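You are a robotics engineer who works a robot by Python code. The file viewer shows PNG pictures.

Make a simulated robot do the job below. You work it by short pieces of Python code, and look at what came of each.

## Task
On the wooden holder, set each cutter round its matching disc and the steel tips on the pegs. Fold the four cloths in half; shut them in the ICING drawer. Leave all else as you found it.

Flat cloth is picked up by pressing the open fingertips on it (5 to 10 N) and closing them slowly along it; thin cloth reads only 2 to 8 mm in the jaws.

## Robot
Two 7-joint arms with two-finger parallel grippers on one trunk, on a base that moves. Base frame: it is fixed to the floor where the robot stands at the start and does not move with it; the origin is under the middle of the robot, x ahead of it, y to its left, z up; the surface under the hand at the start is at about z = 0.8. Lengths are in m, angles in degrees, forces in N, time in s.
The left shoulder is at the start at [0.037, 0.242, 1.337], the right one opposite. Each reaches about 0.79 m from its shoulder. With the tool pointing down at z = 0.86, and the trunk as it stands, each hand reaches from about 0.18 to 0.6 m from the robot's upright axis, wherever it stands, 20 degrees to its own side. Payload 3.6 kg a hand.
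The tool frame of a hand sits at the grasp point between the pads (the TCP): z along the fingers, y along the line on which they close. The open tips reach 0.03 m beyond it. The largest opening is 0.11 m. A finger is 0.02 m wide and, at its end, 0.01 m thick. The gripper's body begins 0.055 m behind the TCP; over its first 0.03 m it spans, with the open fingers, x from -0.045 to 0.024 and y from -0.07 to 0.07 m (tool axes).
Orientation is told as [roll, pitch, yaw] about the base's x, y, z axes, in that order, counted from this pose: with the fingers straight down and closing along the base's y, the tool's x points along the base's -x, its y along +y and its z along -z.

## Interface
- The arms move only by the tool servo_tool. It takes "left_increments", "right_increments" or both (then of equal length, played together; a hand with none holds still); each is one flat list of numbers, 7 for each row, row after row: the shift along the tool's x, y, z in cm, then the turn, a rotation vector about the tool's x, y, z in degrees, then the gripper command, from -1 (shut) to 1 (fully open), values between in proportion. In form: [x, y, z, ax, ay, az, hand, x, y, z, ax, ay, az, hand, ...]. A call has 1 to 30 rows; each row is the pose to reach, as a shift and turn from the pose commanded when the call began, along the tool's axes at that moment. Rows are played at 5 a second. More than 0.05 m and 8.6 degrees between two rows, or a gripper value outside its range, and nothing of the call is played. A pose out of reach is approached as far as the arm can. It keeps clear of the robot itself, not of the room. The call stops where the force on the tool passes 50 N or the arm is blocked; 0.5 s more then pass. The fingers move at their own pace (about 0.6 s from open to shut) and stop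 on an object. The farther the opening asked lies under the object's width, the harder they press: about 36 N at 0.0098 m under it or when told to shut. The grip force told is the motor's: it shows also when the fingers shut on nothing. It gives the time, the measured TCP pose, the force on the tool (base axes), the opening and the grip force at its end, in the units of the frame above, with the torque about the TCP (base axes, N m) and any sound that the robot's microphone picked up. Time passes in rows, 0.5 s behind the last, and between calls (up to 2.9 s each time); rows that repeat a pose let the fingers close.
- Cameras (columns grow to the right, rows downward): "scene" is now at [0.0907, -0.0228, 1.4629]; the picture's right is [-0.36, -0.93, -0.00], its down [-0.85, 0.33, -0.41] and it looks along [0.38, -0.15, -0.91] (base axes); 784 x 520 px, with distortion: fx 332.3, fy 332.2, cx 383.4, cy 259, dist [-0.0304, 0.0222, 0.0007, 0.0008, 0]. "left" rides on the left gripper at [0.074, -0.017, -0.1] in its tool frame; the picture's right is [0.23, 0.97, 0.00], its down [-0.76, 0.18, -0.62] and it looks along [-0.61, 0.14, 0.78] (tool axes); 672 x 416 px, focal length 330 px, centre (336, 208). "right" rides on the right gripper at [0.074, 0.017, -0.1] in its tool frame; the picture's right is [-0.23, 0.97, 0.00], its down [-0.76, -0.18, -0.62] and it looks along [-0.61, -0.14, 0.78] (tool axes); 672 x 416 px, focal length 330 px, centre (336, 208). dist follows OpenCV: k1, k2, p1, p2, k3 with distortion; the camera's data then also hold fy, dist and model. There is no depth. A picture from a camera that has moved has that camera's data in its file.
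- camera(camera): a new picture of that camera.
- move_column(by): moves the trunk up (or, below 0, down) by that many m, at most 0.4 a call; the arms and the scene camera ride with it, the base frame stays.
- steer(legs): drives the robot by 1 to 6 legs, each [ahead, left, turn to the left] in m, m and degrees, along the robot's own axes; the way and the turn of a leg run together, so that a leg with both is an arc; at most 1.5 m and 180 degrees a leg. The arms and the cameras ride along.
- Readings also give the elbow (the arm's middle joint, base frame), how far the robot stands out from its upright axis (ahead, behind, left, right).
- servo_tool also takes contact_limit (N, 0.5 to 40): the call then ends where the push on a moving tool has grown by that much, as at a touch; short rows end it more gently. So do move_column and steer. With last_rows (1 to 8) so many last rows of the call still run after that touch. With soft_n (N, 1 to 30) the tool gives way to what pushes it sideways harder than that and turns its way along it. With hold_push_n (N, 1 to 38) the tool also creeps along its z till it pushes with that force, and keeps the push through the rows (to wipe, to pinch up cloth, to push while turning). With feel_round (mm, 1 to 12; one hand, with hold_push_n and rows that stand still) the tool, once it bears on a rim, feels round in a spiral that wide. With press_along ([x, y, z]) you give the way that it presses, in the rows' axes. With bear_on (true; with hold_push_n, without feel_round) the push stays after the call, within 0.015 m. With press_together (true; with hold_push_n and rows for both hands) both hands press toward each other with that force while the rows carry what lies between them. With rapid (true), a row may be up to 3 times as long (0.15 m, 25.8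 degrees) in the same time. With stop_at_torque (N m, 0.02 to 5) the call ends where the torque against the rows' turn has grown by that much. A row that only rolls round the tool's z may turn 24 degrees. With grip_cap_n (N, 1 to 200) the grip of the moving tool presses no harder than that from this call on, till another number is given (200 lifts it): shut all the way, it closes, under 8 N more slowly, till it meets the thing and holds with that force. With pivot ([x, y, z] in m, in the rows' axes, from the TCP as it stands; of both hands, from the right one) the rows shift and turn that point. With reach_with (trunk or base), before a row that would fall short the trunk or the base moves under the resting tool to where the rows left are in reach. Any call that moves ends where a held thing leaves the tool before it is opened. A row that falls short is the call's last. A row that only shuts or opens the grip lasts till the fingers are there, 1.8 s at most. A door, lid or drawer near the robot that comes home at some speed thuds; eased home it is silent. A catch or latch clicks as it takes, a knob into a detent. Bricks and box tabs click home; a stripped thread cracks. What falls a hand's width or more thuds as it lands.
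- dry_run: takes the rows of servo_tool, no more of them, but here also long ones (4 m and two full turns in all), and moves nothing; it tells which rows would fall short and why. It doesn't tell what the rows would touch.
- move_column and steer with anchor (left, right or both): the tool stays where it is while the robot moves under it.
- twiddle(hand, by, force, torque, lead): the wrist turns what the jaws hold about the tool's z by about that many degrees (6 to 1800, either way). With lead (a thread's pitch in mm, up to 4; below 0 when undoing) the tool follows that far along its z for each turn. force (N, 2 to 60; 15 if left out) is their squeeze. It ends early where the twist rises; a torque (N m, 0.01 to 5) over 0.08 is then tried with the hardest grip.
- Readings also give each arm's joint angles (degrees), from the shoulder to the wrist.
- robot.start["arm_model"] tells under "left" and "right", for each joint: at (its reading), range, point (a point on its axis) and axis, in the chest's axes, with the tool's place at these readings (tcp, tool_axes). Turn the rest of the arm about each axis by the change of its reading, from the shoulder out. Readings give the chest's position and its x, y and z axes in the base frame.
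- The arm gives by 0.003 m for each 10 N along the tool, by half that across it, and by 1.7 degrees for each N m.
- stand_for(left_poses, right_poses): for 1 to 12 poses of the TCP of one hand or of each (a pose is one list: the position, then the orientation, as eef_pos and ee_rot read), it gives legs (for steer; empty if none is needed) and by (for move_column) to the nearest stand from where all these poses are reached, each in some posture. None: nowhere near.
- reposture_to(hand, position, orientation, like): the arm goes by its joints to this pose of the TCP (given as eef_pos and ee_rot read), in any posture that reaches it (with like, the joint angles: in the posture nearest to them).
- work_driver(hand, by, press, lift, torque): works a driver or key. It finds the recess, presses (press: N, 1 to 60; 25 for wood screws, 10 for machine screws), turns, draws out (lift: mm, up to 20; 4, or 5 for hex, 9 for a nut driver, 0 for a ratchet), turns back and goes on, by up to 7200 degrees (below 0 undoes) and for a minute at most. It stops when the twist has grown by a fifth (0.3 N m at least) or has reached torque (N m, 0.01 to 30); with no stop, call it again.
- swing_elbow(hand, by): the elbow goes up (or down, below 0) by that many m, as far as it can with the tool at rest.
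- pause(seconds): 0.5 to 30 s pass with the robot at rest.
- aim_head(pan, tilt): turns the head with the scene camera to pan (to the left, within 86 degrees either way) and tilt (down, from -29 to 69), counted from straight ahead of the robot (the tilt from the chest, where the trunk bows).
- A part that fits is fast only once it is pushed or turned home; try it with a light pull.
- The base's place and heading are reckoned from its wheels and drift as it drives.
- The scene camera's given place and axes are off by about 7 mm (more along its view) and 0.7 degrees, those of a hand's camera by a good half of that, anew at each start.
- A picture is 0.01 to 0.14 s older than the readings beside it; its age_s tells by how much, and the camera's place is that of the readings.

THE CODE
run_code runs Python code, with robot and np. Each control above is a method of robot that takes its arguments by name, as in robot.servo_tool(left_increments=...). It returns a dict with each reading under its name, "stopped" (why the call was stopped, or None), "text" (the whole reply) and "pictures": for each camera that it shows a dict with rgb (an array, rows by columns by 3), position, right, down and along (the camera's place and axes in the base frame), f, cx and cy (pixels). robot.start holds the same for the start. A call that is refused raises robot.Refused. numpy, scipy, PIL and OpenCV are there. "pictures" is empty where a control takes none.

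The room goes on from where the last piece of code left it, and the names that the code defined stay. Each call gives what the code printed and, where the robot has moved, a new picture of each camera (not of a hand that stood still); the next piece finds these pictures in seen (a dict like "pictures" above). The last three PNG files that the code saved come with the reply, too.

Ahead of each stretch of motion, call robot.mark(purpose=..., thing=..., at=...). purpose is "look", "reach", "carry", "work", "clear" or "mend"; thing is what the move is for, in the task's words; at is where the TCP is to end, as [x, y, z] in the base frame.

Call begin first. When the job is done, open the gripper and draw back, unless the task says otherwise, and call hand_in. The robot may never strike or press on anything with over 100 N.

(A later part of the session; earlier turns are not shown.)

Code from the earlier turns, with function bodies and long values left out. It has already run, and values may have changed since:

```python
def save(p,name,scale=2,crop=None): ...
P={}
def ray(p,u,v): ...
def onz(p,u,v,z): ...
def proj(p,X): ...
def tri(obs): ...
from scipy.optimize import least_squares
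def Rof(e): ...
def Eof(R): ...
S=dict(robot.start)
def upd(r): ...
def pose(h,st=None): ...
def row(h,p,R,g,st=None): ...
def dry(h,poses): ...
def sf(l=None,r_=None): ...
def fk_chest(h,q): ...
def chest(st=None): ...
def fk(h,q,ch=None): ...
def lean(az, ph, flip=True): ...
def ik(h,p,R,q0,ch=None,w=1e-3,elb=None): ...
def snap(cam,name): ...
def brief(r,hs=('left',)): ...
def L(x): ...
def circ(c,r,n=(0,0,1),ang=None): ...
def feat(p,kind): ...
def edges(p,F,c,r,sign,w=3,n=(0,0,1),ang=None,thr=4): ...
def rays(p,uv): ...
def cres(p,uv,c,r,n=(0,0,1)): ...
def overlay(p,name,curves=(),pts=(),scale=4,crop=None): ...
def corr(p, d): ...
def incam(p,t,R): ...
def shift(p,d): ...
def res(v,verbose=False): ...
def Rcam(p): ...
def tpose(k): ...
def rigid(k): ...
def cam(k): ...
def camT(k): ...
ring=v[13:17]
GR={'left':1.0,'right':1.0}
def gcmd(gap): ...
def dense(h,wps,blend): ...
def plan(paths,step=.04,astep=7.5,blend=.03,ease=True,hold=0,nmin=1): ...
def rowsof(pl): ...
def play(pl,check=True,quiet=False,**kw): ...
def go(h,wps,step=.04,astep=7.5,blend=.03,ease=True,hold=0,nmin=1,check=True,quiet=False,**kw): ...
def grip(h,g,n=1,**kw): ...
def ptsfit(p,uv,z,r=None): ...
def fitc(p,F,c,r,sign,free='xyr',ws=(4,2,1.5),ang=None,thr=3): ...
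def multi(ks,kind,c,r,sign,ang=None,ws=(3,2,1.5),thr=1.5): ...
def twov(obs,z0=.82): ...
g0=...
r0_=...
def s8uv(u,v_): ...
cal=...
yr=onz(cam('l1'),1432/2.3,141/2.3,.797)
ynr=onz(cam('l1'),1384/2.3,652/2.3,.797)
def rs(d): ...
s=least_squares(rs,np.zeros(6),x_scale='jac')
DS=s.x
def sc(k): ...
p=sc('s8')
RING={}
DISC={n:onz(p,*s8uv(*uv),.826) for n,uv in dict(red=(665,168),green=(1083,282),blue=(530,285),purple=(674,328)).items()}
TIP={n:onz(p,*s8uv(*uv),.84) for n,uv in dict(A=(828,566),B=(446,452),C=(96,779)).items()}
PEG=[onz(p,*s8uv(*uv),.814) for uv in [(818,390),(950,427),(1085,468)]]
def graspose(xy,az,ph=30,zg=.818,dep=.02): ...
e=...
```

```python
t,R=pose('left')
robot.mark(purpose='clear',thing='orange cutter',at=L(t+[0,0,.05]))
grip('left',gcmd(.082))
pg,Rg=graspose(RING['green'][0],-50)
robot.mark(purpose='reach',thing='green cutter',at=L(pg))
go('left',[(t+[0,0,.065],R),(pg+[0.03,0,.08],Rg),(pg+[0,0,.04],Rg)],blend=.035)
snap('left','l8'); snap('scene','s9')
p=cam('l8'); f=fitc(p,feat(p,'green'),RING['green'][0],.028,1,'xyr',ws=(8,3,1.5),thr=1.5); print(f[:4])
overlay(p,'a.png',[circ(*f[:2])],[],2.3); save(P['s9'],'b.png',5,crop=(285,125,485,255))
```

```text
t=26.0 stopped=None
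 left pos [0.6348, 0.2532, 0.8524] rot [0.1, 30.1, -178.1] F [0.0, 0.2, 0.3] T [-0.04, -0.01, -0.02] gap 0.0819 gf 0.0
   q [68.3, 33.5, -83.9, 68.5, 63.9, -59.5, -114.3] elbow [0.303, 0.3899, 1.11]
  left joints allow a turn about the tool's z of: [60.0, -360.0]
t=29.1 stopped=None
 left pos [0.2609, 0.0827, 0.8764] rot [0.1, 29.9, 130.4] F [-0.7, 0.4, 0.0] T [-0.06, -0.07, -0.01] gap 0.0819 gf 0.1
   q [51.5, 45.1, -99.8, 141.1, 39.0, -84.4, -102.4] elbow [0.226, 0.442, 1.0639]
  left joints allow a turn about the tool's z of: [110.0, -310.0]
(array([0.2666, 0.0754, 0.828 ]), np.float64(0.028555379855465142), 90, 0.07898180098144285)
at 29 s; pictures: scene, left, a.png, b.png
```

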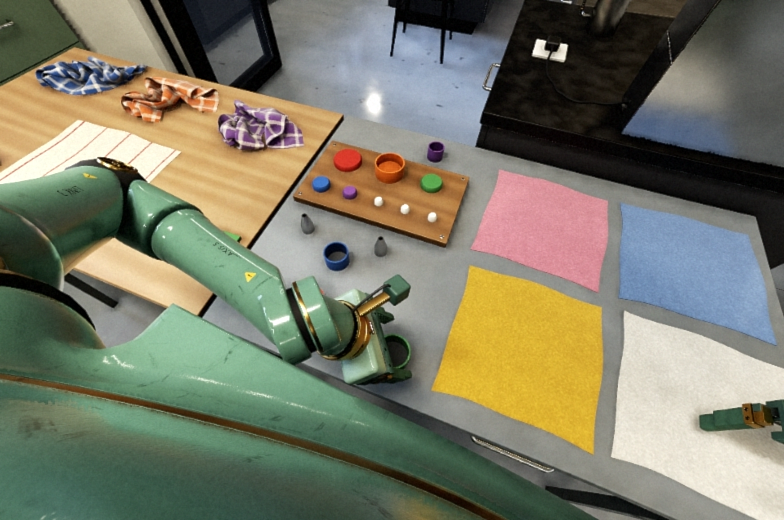

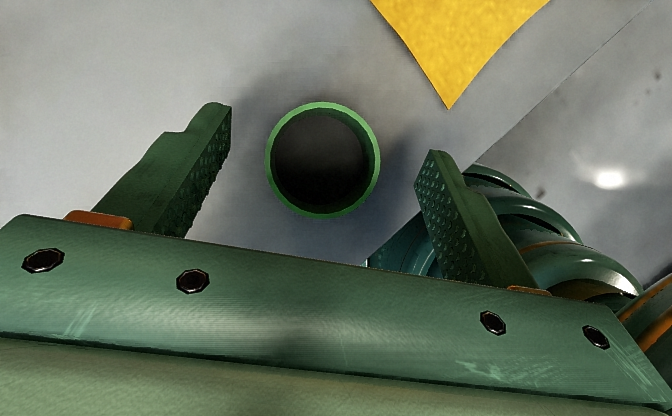

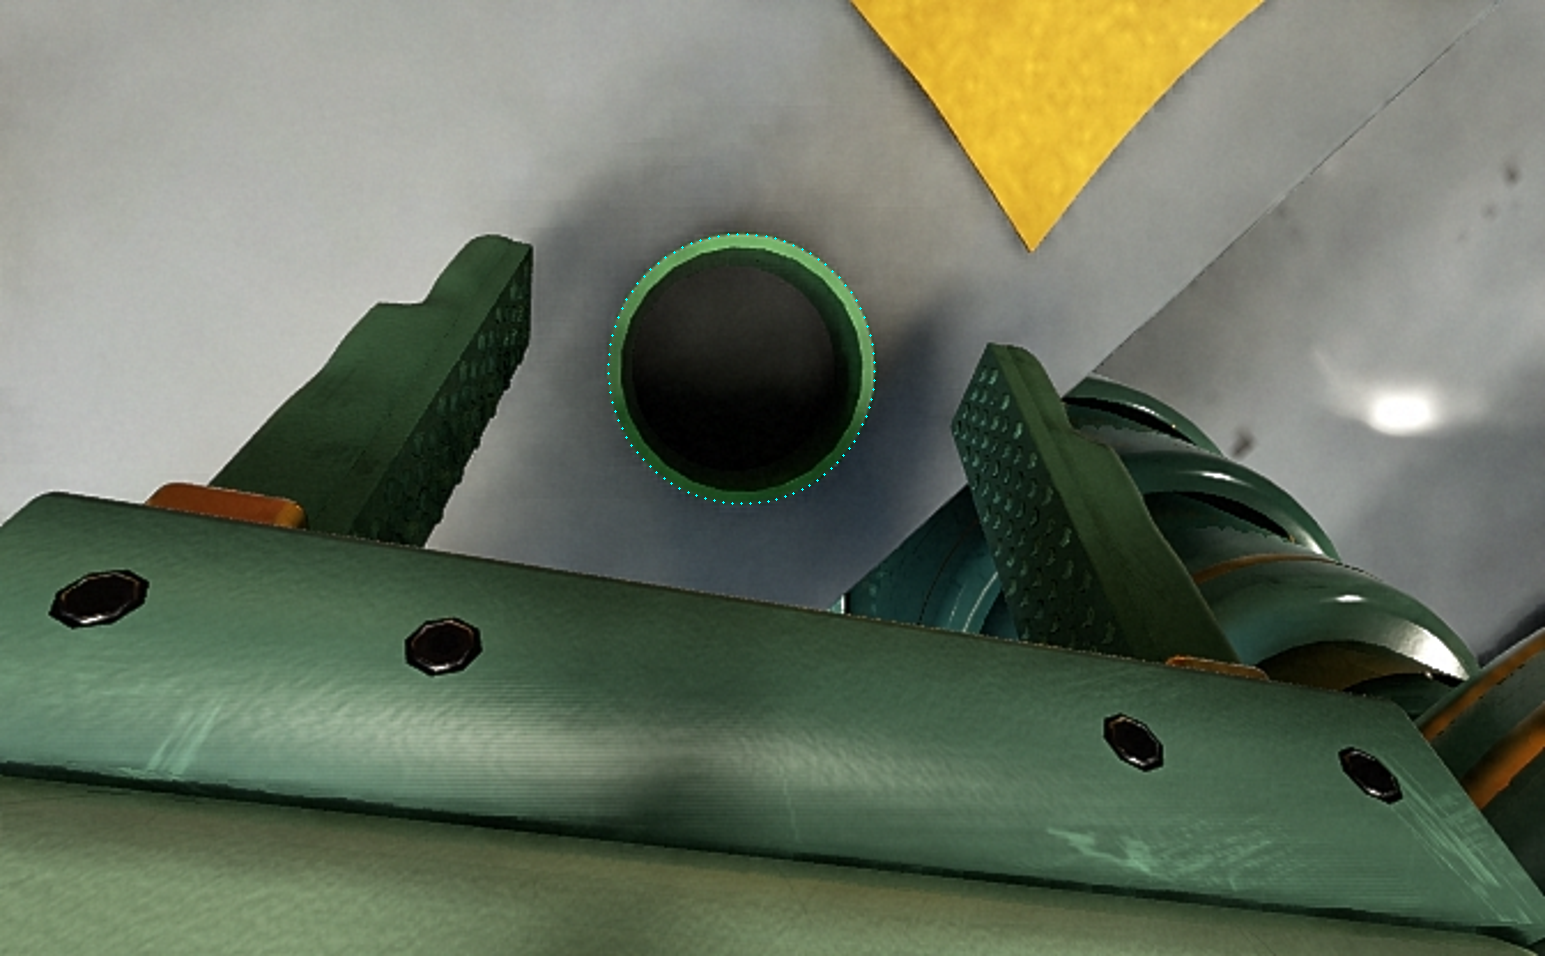

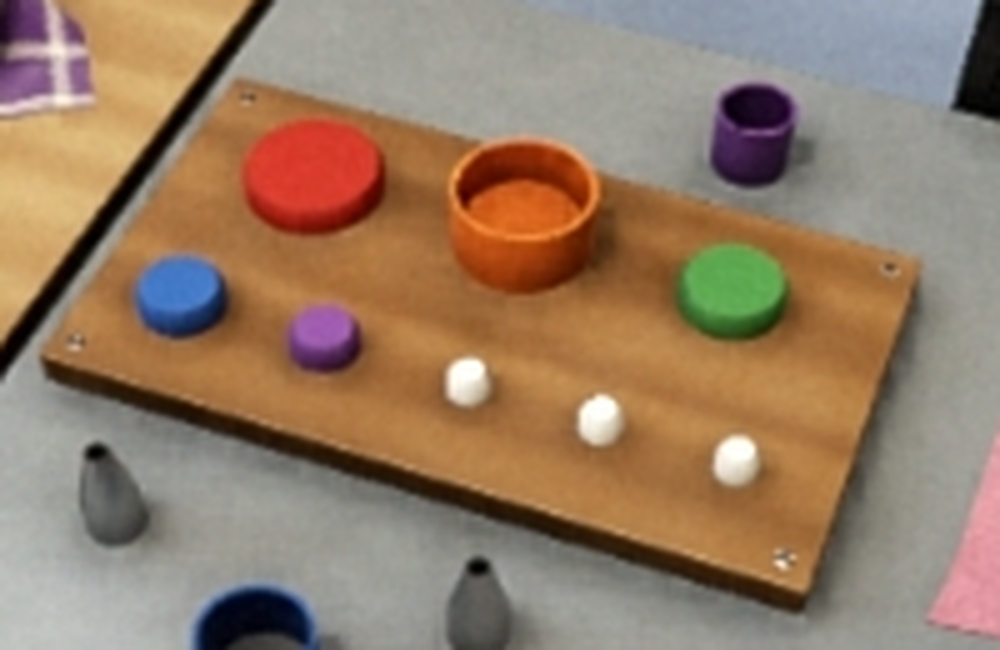

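```python
def pick_ring(name,xy,az,ph=30):
    pg,Rg=graspose(xy,az,ph)
    robot.mark(purpose='reach',thing=name+' cutter',at=L(pg))
    go('left',[(pg,Rg)],step=.025,quiet=True)
    grip('left',-1,grip_cap_n=15)
def over_disc(name,xy,az,ph=30,lift=.075,via=None):
    Rp=lean(az,ph); pa=np.r_[xy[:2],0.818+0.017+0.022]-0.02*Rp[:,2]
    robot.mark(purpose='carry',thing=name+' cutter',at=L(pa-[0,0,.022]))
    t,R=pose('left')
    go('left',[(t+(np.array([0,0,lift]) if via is None else via),R),(pa+[-.015,0,.05],Rp),(pa,Rp)],blend=.035)
def measure(name,k,ro,xy,kind=None):
    p=cam(k); t,R=tpose(k); F=feat(p,kind or name); c=t+0.02*R[:,2]+[0,0,.011]
    top=fitc(p,F,c,ro,1,'xyz',ws=(6,3,1.5),thr=1.5); bot=fitc(p,F,top[0]-[0,0,.0303],ro-.0029,-1,'xyz',ws=(2.5,1.5),thr=1)
    dsc=fitc(p,F,np.r_[xy[:2],.8238],ro-.004,1,'xy',ws=(4,2,1.5),thr=1); dsc=fitc(p,F,dsc[0],dsc[1],1,'xyr',ws=(1.5,),thr=1)
    print('top',top[:4],'\nbot',bot[:4],'\ndisc',dsc[:4],'\nshift',dsc[0][:2]-bot[0][:2])
    q=dict(p); q['rgb']=(255*(p['rgb']/255.)**.6).astype(np.uint8)
    overlay(q,'a.png',[circ(*top[:2]),circ(*bot[:2]),circ(*dsc[:2])],[],5,(215,40,455,275)); return top,bot,dsc
pick_ring('green',f[0],-50)
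DISC['green']=np.array([0.6503,0.1524,.826])
over_disc('green',DISC['green'],-5,via=np.array([.035,0,.06]))
snap('left','l9'); top,bot,dsc=measure('green','l9',.028,DISC['green'])
```

```text
t=32.0 stopped=None
 left pos [0.2602, 0.0834, 0.836] rot [0.2, 29.8, 130.0] F [-0.9, 0.1, 1.0] T [-0.01, -0.1, 0.01] gap 0.0562 gf 13.8
   q [48.5, 44.6, -102.1, 134.3, 31.8, -76.4, -105.6] elbow [0.2169, 0.4409, 1.053]
  left joints allow a turn about the tool's z of: [110.0, -300.0]
t=35.0 stopped=None
 left pos [0.6408, 0.1525, 0.8752] rot [-0.2, 30.4, 174.9] F [-0.2, 0.3, 0.1] T [-0.05, -0.03, -0.02] gap 0.0562 gf 12.9
   q [70.5, 23.4, -83.5, 67.6, 64.2, -65.5, -112.7] elbow [0.328, 0.339, 1.111]
  left joints allow a turn about the tool's z of: [60.0, -340.0]
top (array([0.6502, 0.1515, 0.8696]), 0.028, 82, 0.08832065448284364) 
bot (array([0.6504, 0.1518, 0.8407]), 0.0251, 90, 0.12826865639448742) 
disc (array([0.6508, 0.1523, 0.8238]), np.float64(0.024443614500270286), 90, 0.12354510979458815) 
shift [0.0004 0.0006]
at 35 s; pictures: scene, left, a.png
```

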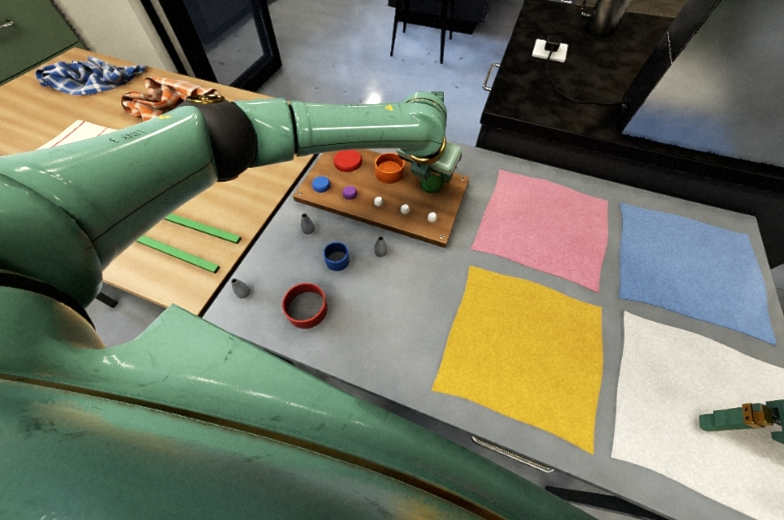

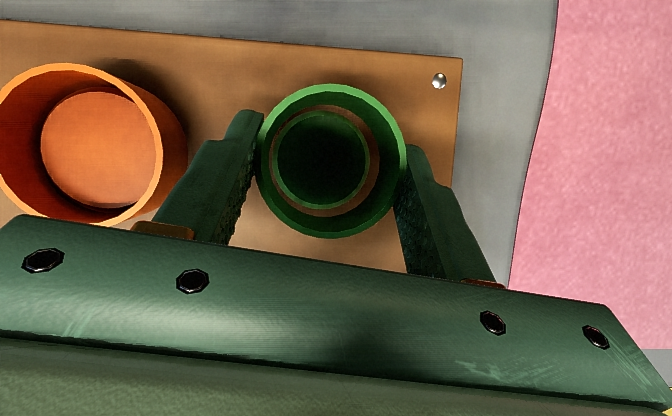

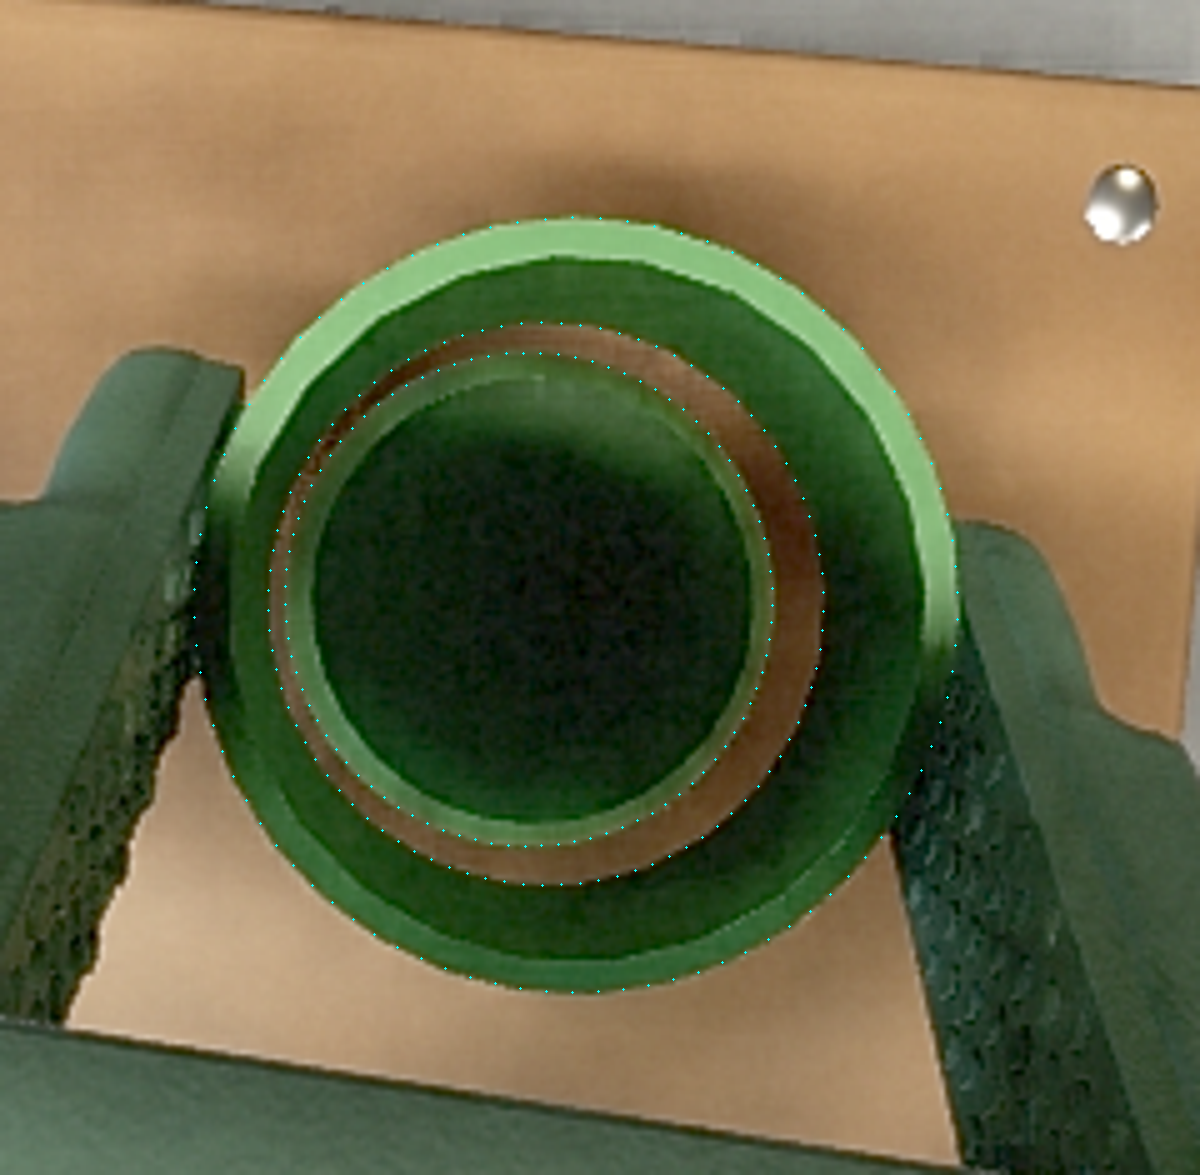

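```python
def lower_ring(bot,dsc,k):
    t,R=pose('left'); d=np.r_[dsc[0][:2]-bot[0][:2],0]; dz=0.8145-bot[0][2]
    go('left',[(t+d+[0,0,-.007],R),(t+d+[0,0,dz-.007],R)],step=.005,ease=False,blend=0,contact_limit=5)
    t2,_=pose('left'); print('ring bottom now',bot[0]+t2-t); snap('left',k); save(P[k],'a.png',2)
lower_ring(bot,dsc,'l10')
t,R=pose('left')
for az,ph in ((45,30),(60,30),(-45,30),(0,20),(30,20),(45,20),(-40,20),(0,15),(30,15)):
    pg,Rg=graspose(RING['red'][0],az,ph)
    pl=plan({'left':[(t+[0,0,.06],R),(pg+[0.06,0,.06],Rg),(pg+[0,0,.04],Rg),(pg,Rg)]})
    q,e,a,el=ik('left',pg,Rg,S['left_joint angles'],elb=1.1)
    print(az,ph,len(pl['left']),robot.dry_run(**rowsof(pl))['text'][:160],q.round(0),el.round(2))
for ph in (15,20):
    pa,Rp=graspose(DISC['red'],10,ph,zg=.9); print(ph,dry('left',[(pa,Rp)])['text'])
```

```text
t=36.8 stopped=stopped in row 6 (left hand): the force on the tool changed by as much as was asked; the commanded pose now lies on the row's line, as far along as the tool got
 left pos [0.6409, 0.1526, 0.8533] rot [-0.2, 30.3, 174.8] F [-0.7, 0.1, 0.0] T [-0.01, -0.08, -0.02] gap 0.0562 gf 13.6
   q [68.8, 21.9, -83.9, 64.0, 62.3, -62.1, -114.5] elbow [0.326, 0.3311, 1.101]
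  left joints allow a turn about the tool's z of: [60.0, -340.0] | stopped in row 6 (left hand): the force on the tool changed by as much as was asked; the commanded pose now lies on the row's line, as far along as the tool got
ring bottom now [0.6505 0.1519 0.8188]
45 30 14 every row is in reach [  63.   46. -118.  135.   64. -125.   12.] [0.25 0.45 1.1 ]
60 30 15 every row is in reach [  66.   42. -117.  131.   78. -129.   29.] [0.27 0.43 1.1 ]
-45 30 14 every row is in reach [ -21.   67.  -22.  133.   47.  -50. -159.] [0.02 0.52 1.11]
0 20 14 every row is in reach [ 31.  67. -80. 139.  40. -87. -73.] [0.13 0.52 1.1 ]
30 20 14 every row is in reach [  50.   58.  -99.  137.   53. -106.  -27.] [0.19 0.49 1.1 ]
45 20 14 every row is in reach [  56.   54. -103.  135.   62. -112.   -7.] [0.21 0.48 1.1 ]
-40 20 14 every row is in reach [   3.   70.  -45.  135.   51.  -67. -139.] [0.07 0.53 1.11]
0 15 14 every row is in reach [ 33.  66. -78. 137.  50. -89. -76.] [0.13 0.52 1.1 ]
30 15 14 every row is in reach [  47.   60.  -92.  136.   58. -102.  -34.] [0.17 0.5  1.1 ]
15 every row is in reach
20 every row is in reach
at 37 s; pictures: scene, left, a.png
```

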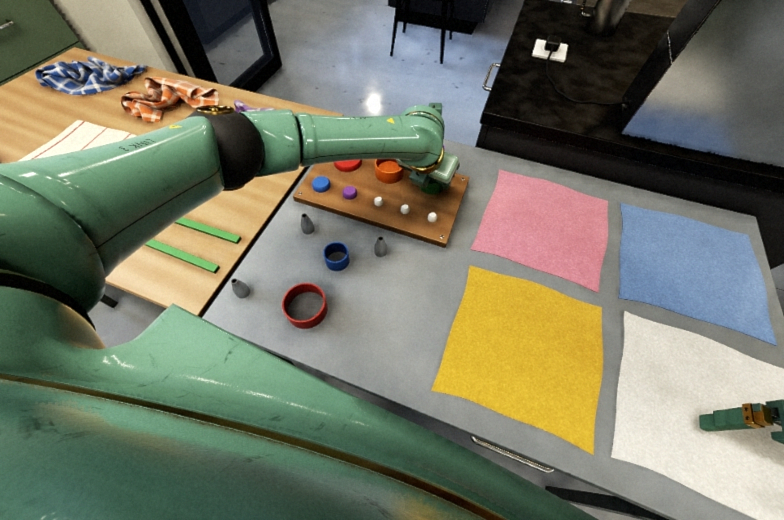

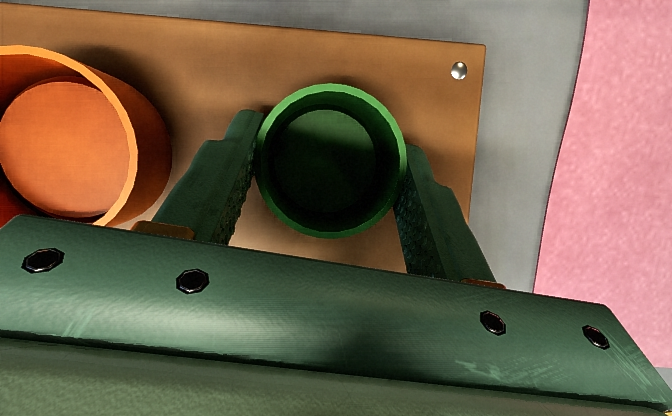

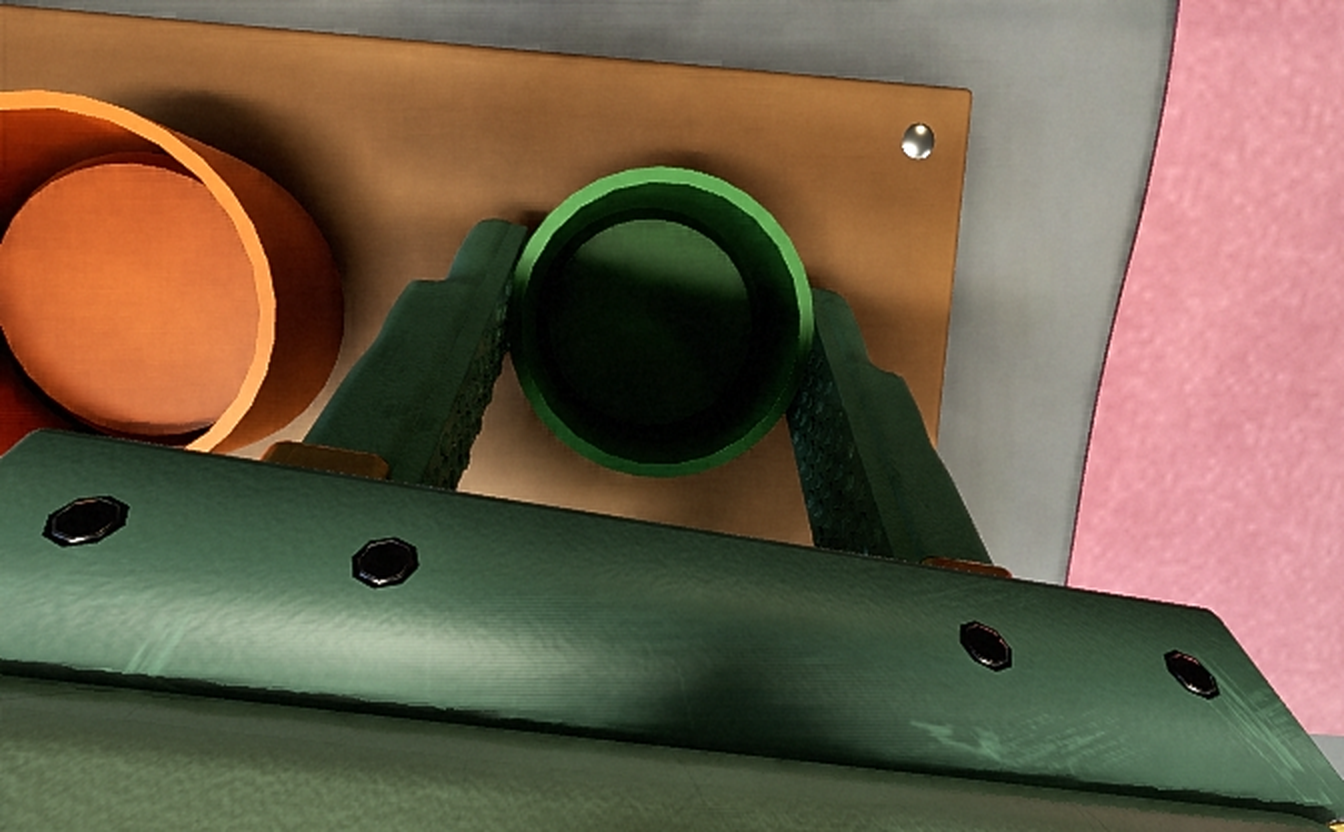

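```python
def release_to(prev,gap,name,xy,az,ph,gap2,k,ro,off=(.06,0,.065)):
    t,R=pose('left')
    robot.mark(purpose='clear',thing=prev,at=L(t+[0,0,.05]))
    r=robot.servo_tool(left_increments=[0,0,0,0,0,0,gcmd(gap)]); upd(r); GR['left']=gcmd(gap)
    pg,Rg=graspose(xy,az,ph)
    robot.mark(purpose='reach',thing=name+' cutter',at=L(pg))
    go('left',[(t+[0,0,.065],R),(pg+off,Rg,gcmd(gap2)),(pg+[0,0,.04],Rg)],blend=.035)
    snap('left',k); p=cam(k); f=fitc(p,feat(p,name),np.r_[xy[:2],.828],ro,1,'xyr',ws=(8,3,1.5),thr=1.5); print(f[:4])
    overlay(p,'a.png',[circ(*f[:2])],[],2); return f
f=release_to('green cutter',.072,'red',RING['red'][0],15,20,.10,'l11',.038)
```

```text
DRY: left hand would fall short: row 12, 13 (row 12: joint 4 at its end (1 is at the shoulder); short by 0.004 m and 0.0 degrees; the last pose is in reach with the trunk moved by 0.05 m; with reach_with the robot looks for a place from which the rows are in reach)
Traceback (most recent call last):
  File "code31", line 10, in <module>
    f=release_to('green cutter',.072,'red',RING['red'][0],15,20,.10,'l11',.038)
  File "code31", line 7, in release_to
    go('left',[(t+[0,0,.065],R),(pg+off,Rg,gcmd(gap2)),(pg+[0,0,.04],Rg)],blend=.035)
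    ~~^^^^^^^^^^^^^^^^^^^^^^^^^^^^^^^^^^^^^^^^^^^^^^^^^^^^^^^^^^^^^^^^^^^^^^^^^^^^^^^
  File "code20", line 42, in go
    return play(plan({h:wps},step,astep,blend,ease,hold,nmin),check,quiet,**kw)
  File "code20", line 35, in play
    if 'every row is in reach' not in d: print('DRY:',d); raise RuntimeError('not in reach')
                                                          ^^^^^^^^^^^^^^^^^^^^^^^^^^^^^^^^^^
RuntimeError: not in reach
at 37 s; pictures: scene, left
```

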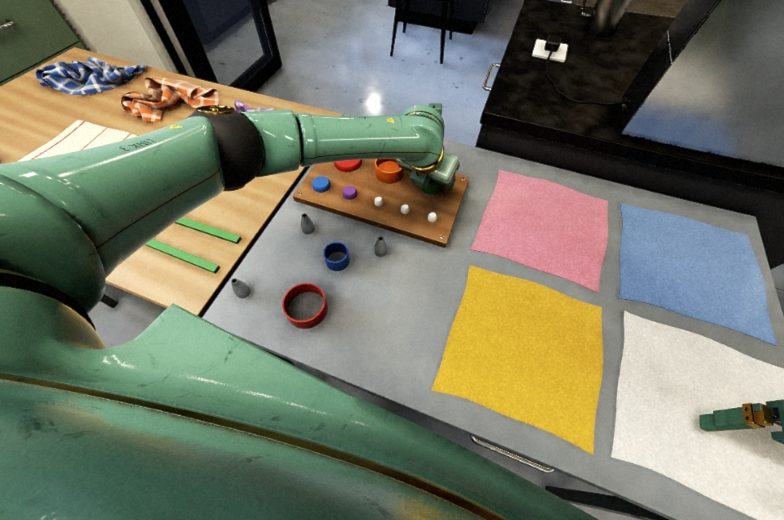

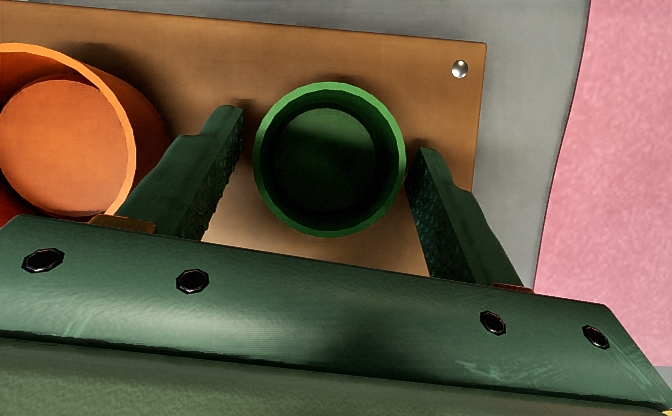

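```python
def reach_ring(name,xy,az,ph,gap2,k,ro,off=(.06,0,.06),h=.036):
    t,R=pose('left'); pg,Rg=graspose(xy,az,ph)
    robot.mark(purpose='reach',thing=name+' cutter',at=L(pg))
    go('left',[(t+[0,0,.065],R),(pg+off,Rg,gcmd(gap2)),(pg+[0,0,h],Rg)],blend=.035)
    snap('left',k); p=cam(k); f=fitc(p,feat(p,name),np.r_[xy[:2],.828],ro,1,'xyr',ws=(8,3,1.5),thr=1.5); print(f[:4])
    overlay(p,'a.png',[circ(*f[:2])],[],2); return f
f=reach_ring('red',RING['red'][0],35,20,.10,'l11',.038)
```

```text
t=40.5 stopped=None
 left pos [0.2738, 0.2497, 0.8732] rot [0.1, 20.4, -145.1] F [0.2, 0.4, 0.3] T [-0.06, 0.02, 0.0] gap 0.0982 gf 0.0
   q [54.1, 59.1, -97.5, 143.0, 63.2, -115.3, -17.6] elbow [0.193, 0.4951, 1.1102]
  left joints allow a turn about the tool's z of: [170.0, -200.0]
(array([0.2792, 0.2522, 0.828 ]), np.float64(0.03750646930327342), 90, 0.10442172885830334)
at 40 s; pictures: scene, left, a.png
```

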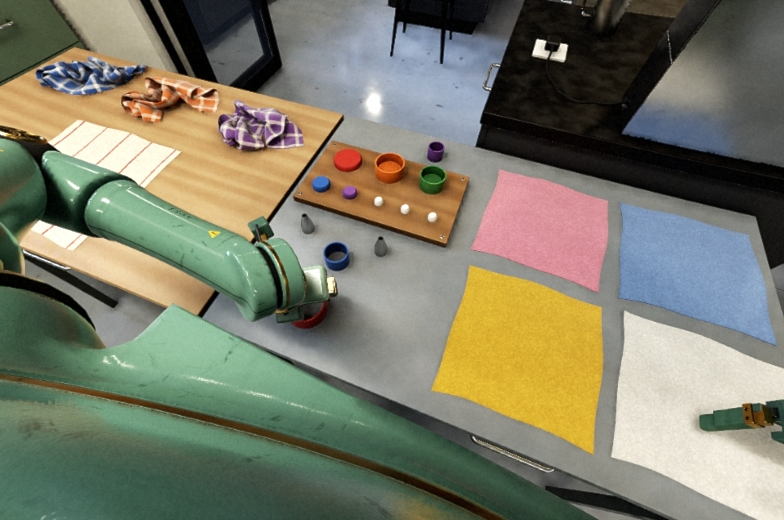

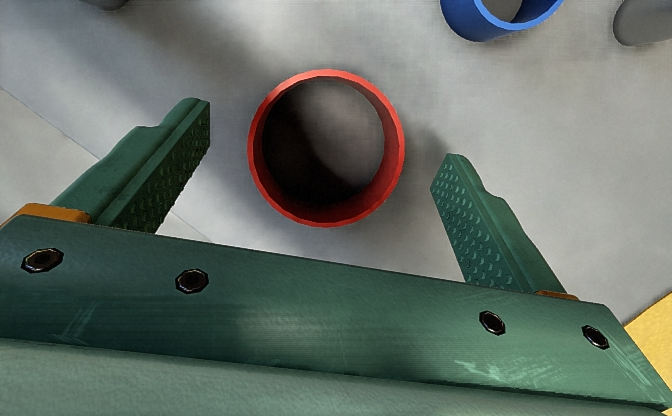

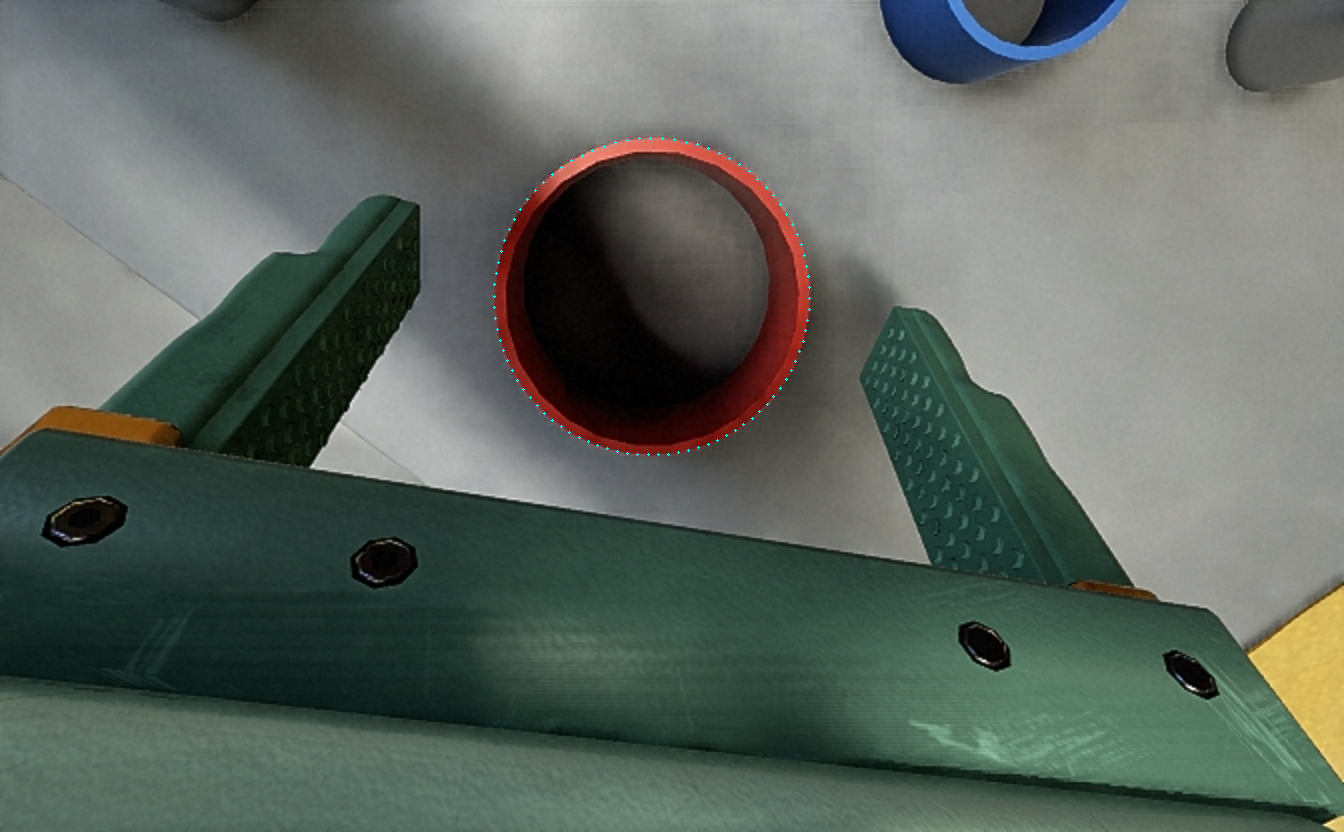

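```python
pick_ring('red',f[0],35,20)
DISC['red']=np.array([0.6373,0.3578,.826])
over_disc('red',DISC['red'],18,20,via=np.array([.025,0,.06]))
snap('left','l12'); top,bot,dsc=measure('red','l12',.0375,DISC['red'])
```

```text
t=43.6 stopped=None
 left pos [0.2735, 0.248, 0.8367] rot [-0.1, 19.8, -145.1] F [-0.1, 0.3, 0.2] T [-0.04, -0.02, -0.02] gap 0.0732 gf 14.2
   q [50.6, 57.0, -99.0, 136.9, 56.2, -109.1, -20.8] elbow [0.1908, 0.4881, 1.0951]
  left joints allow a turn about the tool's z of: [170.0, -280.0]
t=46.8 stopped=None
 left pos [0.6308, 0.3572, 0.8757] rot [0.0, 20.1, -161.7] F [-0.2, 0.2, 0.1] T [-0.04, -0.02, -0.02] gap 0.0732 gf 14.2
   q [70.6, 37.9, -77.8, 59.4, 80.5, -72.6, -115.2] elbow [0.2991, 0.4111, 1.128]
  left joints allow a turn about the tool's z of: [50.0, -290.0]
top (array([0.6377, 0.3591, 0.867 ]), 0.0375, 83, 0.17000655170403708) 
bot (array([0.6374, 0.3594, 0.8377]), 0.0346, 71, 0.27152838813478064) 
disc (array([0.6372, 0.3575, 0.8238]), np.float64(0.033425599111210624), 90, 0.13059389636530236) 
shift [-0.0002 -0.0019]
at 47 s; pictures: scene, left, a.png
```

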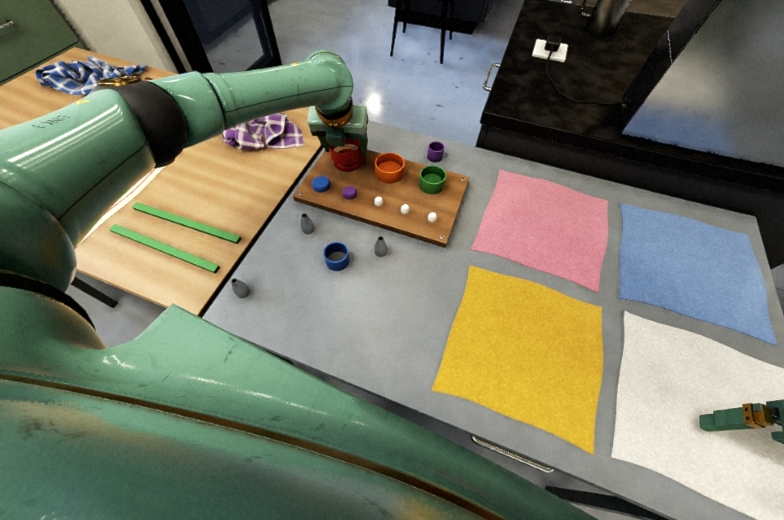

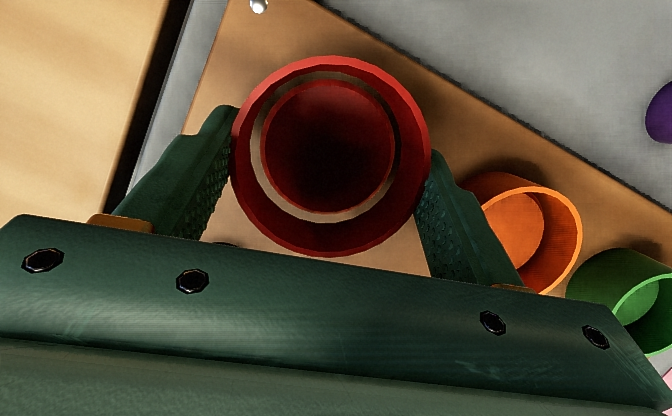

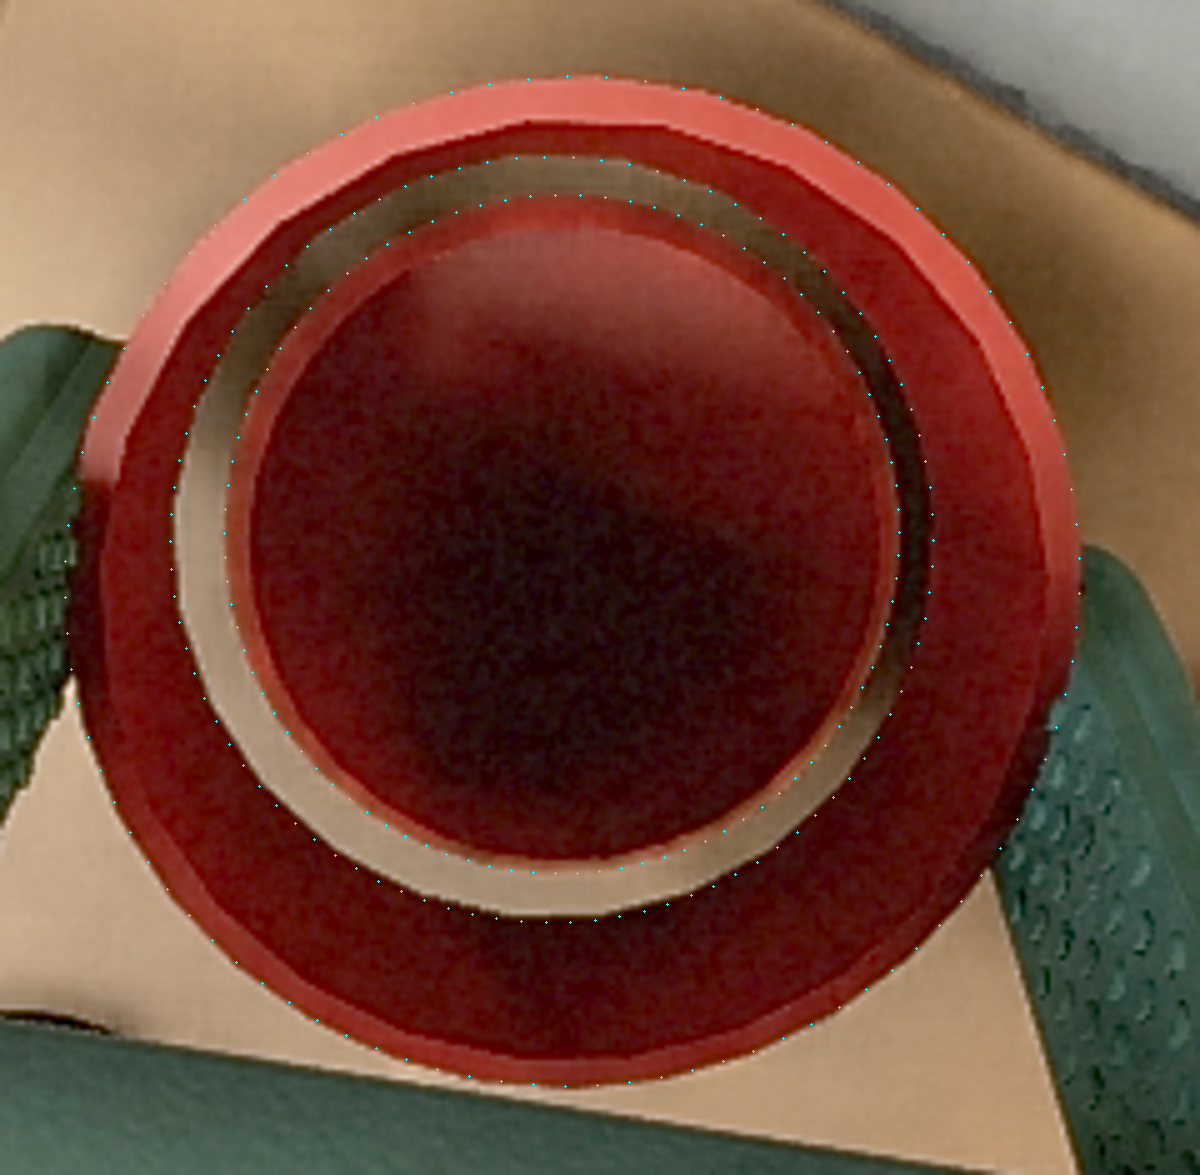

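```python
lower_ring(bot,dsc,'l13'); print('rise',S['left_eef_pos'][2]-0.8367)
```

```text
t=48.8 stopped=stopped in row 7 (left hand): the force on the tool changed by as much as was asked; the commanded pose now lies on the row's line, as far along as the tool got
 left pos [0.6305, 0.3554, 0.8539] rot [0.0, 20.2, -161.7] F [-0.6, 0.0, 1.8] T [-0.02, -0.1, -0.02] gap 0.0732 gf 14.0
   q [68.8, 36.0, -77.8, 56.0, 78.7, -69.4, -117.0] elbow [0.3, 0.402, 1.1181]
  left joints allow a turn about the tool's z of: [50.0, -290.0] | stopped in row 7 (left hand): the force on the tool changed by as much as was asked; the commanded pose now lies on the row's line, as far along as the tool got
ring bottom now [0.6371 0.3576 0.8159]
rise 0.017199999999999993
at 49 s; pictures: scene, left, a.png
```

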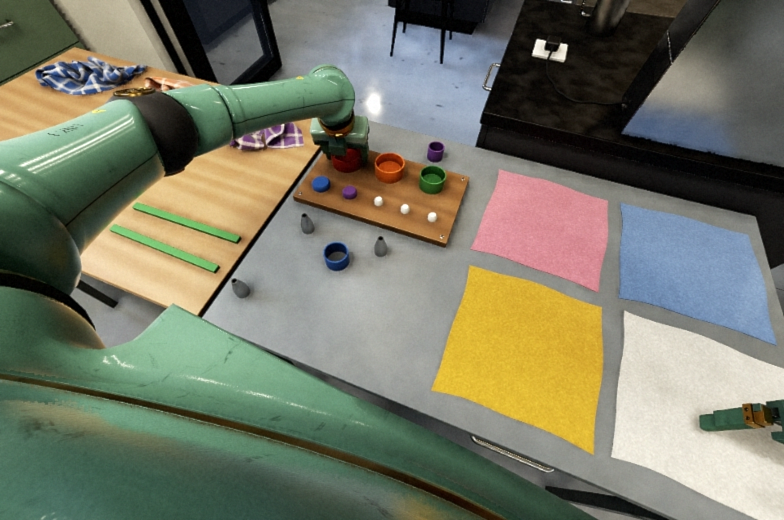

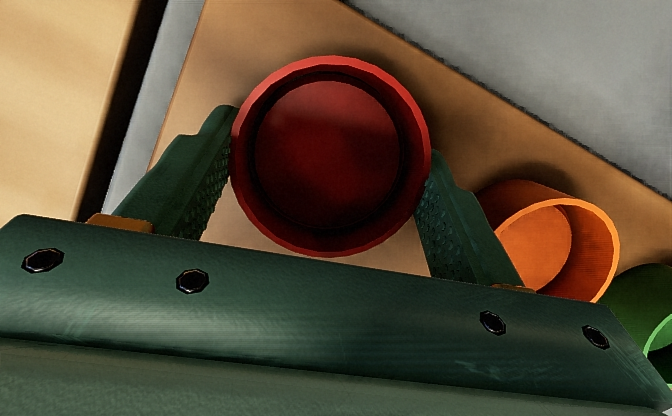

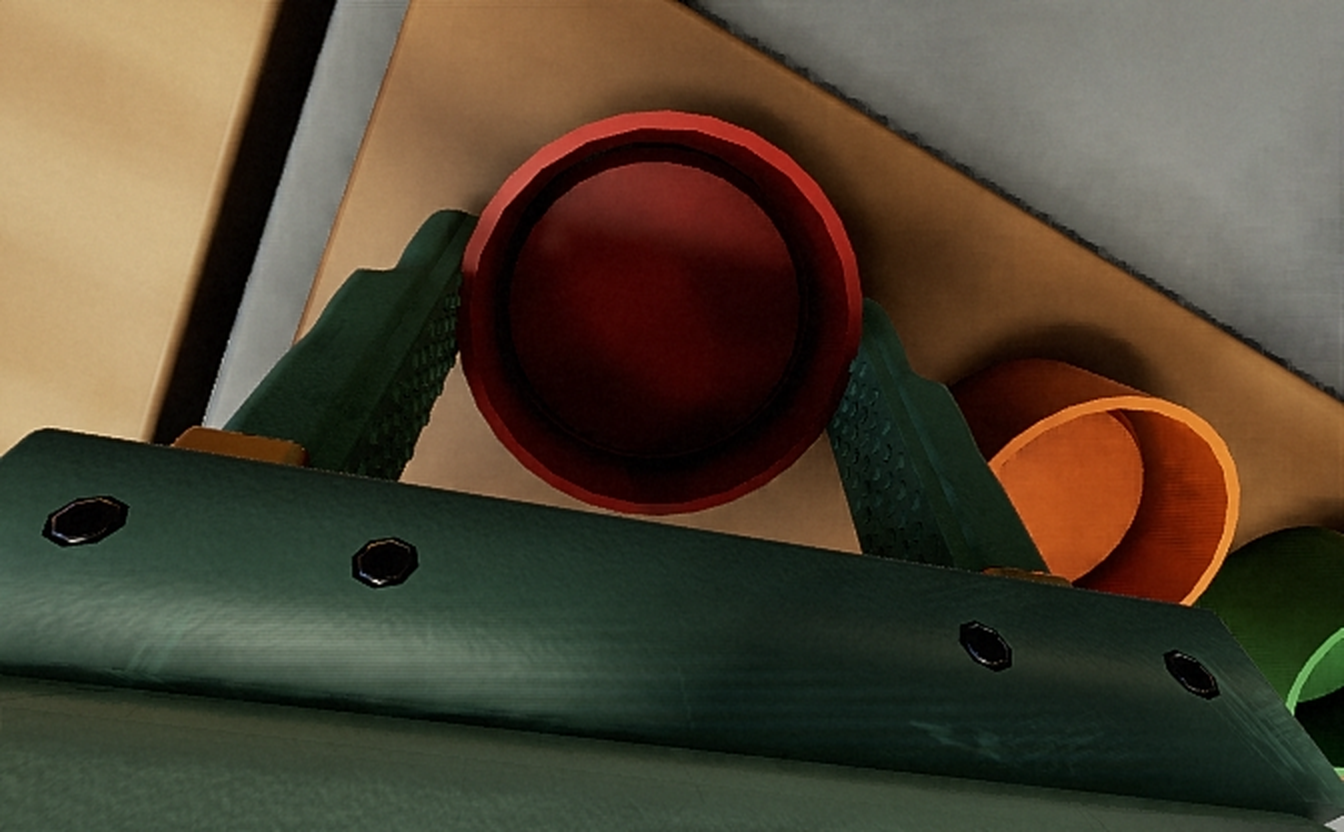

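```python
def release(prev,gap):
    t,R=pose('left'); robot.mark(purpose='clear',thing=prev,at=L(t+[0,0,.05]))
    r=robot.servo_tool(left_increments=[0,0,0,0,0,0,gcmd(gap)]); upd(r); GR['left']=gcmd(gap)
release('red cutter',.088)
f=reach_ring('blue',RING['blue'][0],5,25,.072,'l14',.024,off=(.03,.015,.075))
```

```text
t=51.7 stopped=None
 left pos [0.3863, 0.2529, 0.874] rot [0.0, 24.9, -175.2] F [-0.2, 0.4, 0.2] T [-0.06, -0.02, -0.04] gap 0.0711 gf 0.2
   q [56.1, 61.2, -87.1, 128.8, 54.4, -86.7, -72.3] elbow [0.1939, 0.5009, 1.1251]
  left joints allow a turn about the tool's z of: [120.0, -310.0]
(array([0.3944, 0.252 , 0.828 ]), np.float64(0.023914569757950206), 90, 0.09685022567335451)
at 52 s; pictures: scene, left, a.png
```

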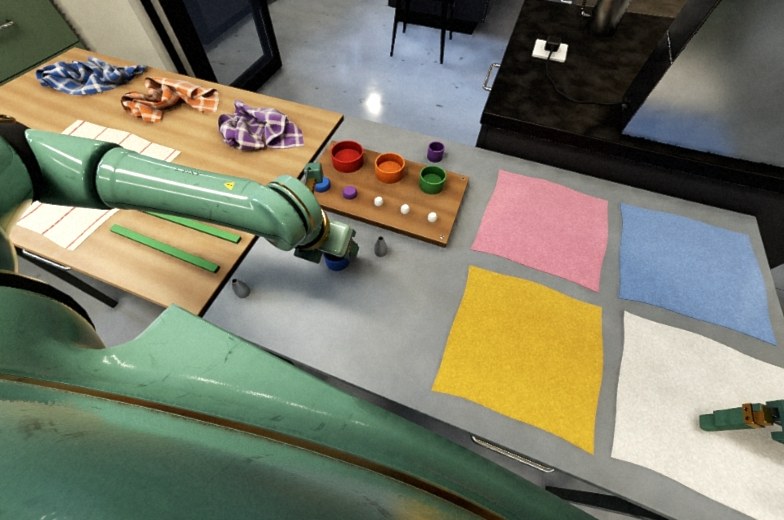

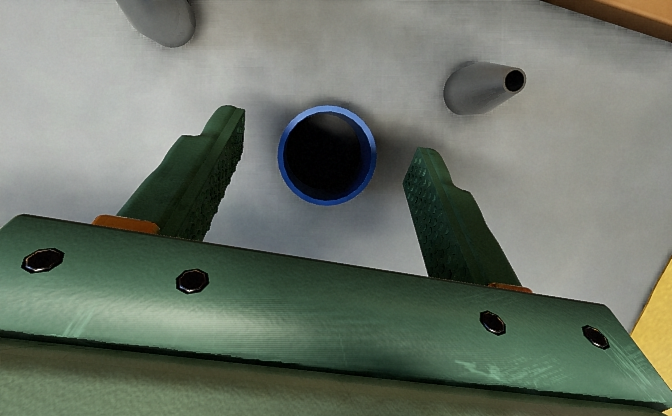

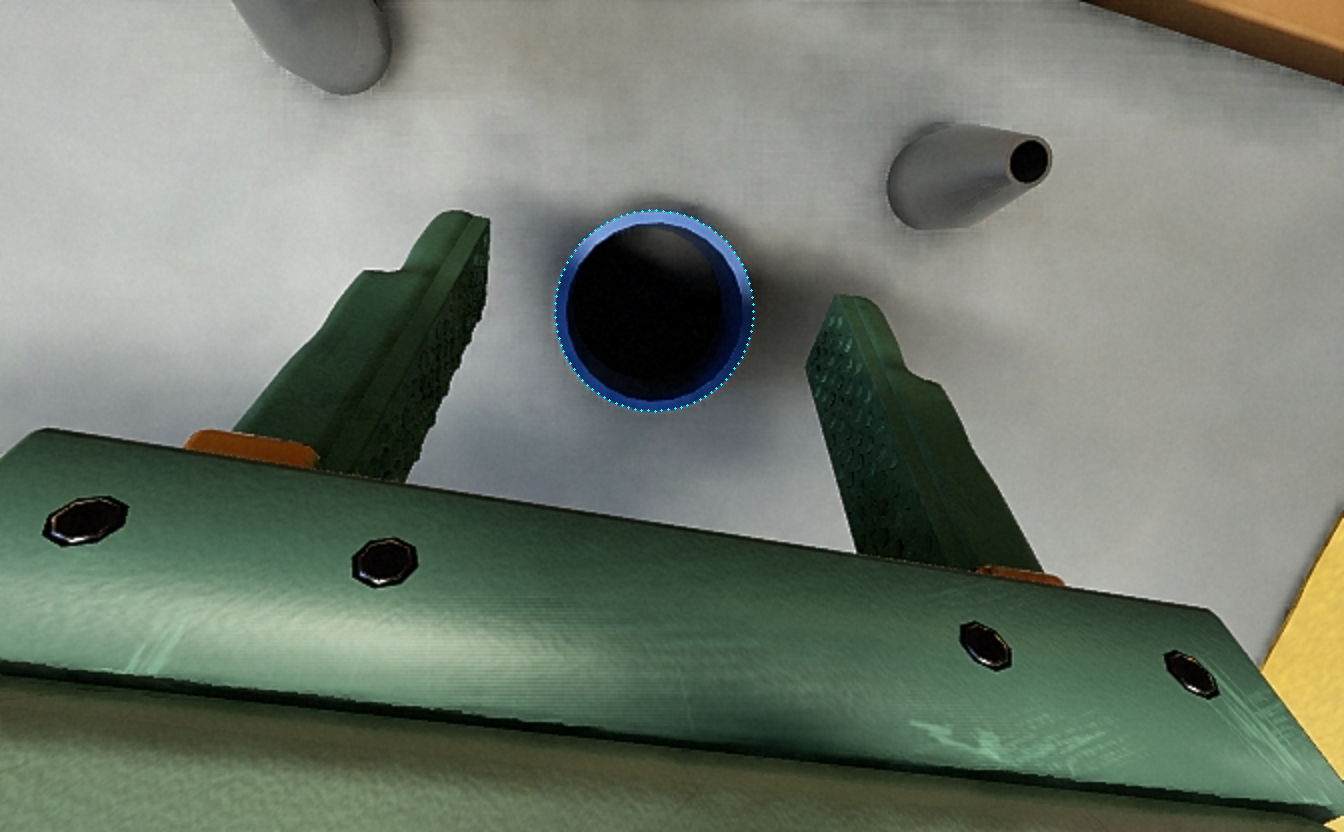

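```python
pick_ring('blue',f[0],5,25); zg=S['left_eef_pos'][2]
over_disc('blue',DISC['blue']+[.0005,.0005,0],12,25,lift=.08)
snap('left','l15'); top,bot,dsc=measure('blue','l15',.0239,DISC['blue'])
```

```text
t=54.5 stopped=None
 left pos [0.3862, 0.2513, 0.8359] rot [0.0, 24.7, -175.1] F [-0.3, 0.3, 0.3] T [-0.05, -0.04, -0.02] gap 0.0473 gf 13.3
   q [52.4, 58.5, -88.5, 123.2, 48.1, -81.8, -73.1] elbow [0.194, 0.4931, 1.1071]
  left joints allow a turn about the tool's z of: [130.0, -310.0]
t=56.9 stopped=None
 left pos [0.5357, 0.3746, 0.8751] rot [0.4, 25.2, -167.9] F [-0.1, 0.3, 0.3] T [-0.05, 0.0, -0.01] gap 0.0471 gf 13.2
   q [62.3, 58.7, -78.4, 92.9, 68.6, -67.3, -105.4] elbow [0.216, 0.4939, 1.138]
  left joints allow a turn about the tool's z of: [70.0, -360.0]
top (array([0.544, 0.376, 0.868]), 0.0239, 80, 0.12971545058005657) 
bot (array([0.5443, 0.3761, 0.8383]), 0.021, 81, 0.10399949871323509) 
disc (array([0.5432, 0.374 , 0.8238]), np.float64(0.019950650984014065), 90, 0.11602142302125354) 
shift [-0.0011 -0.0021]
at 57 s; pictures: scene, left, a.png
```

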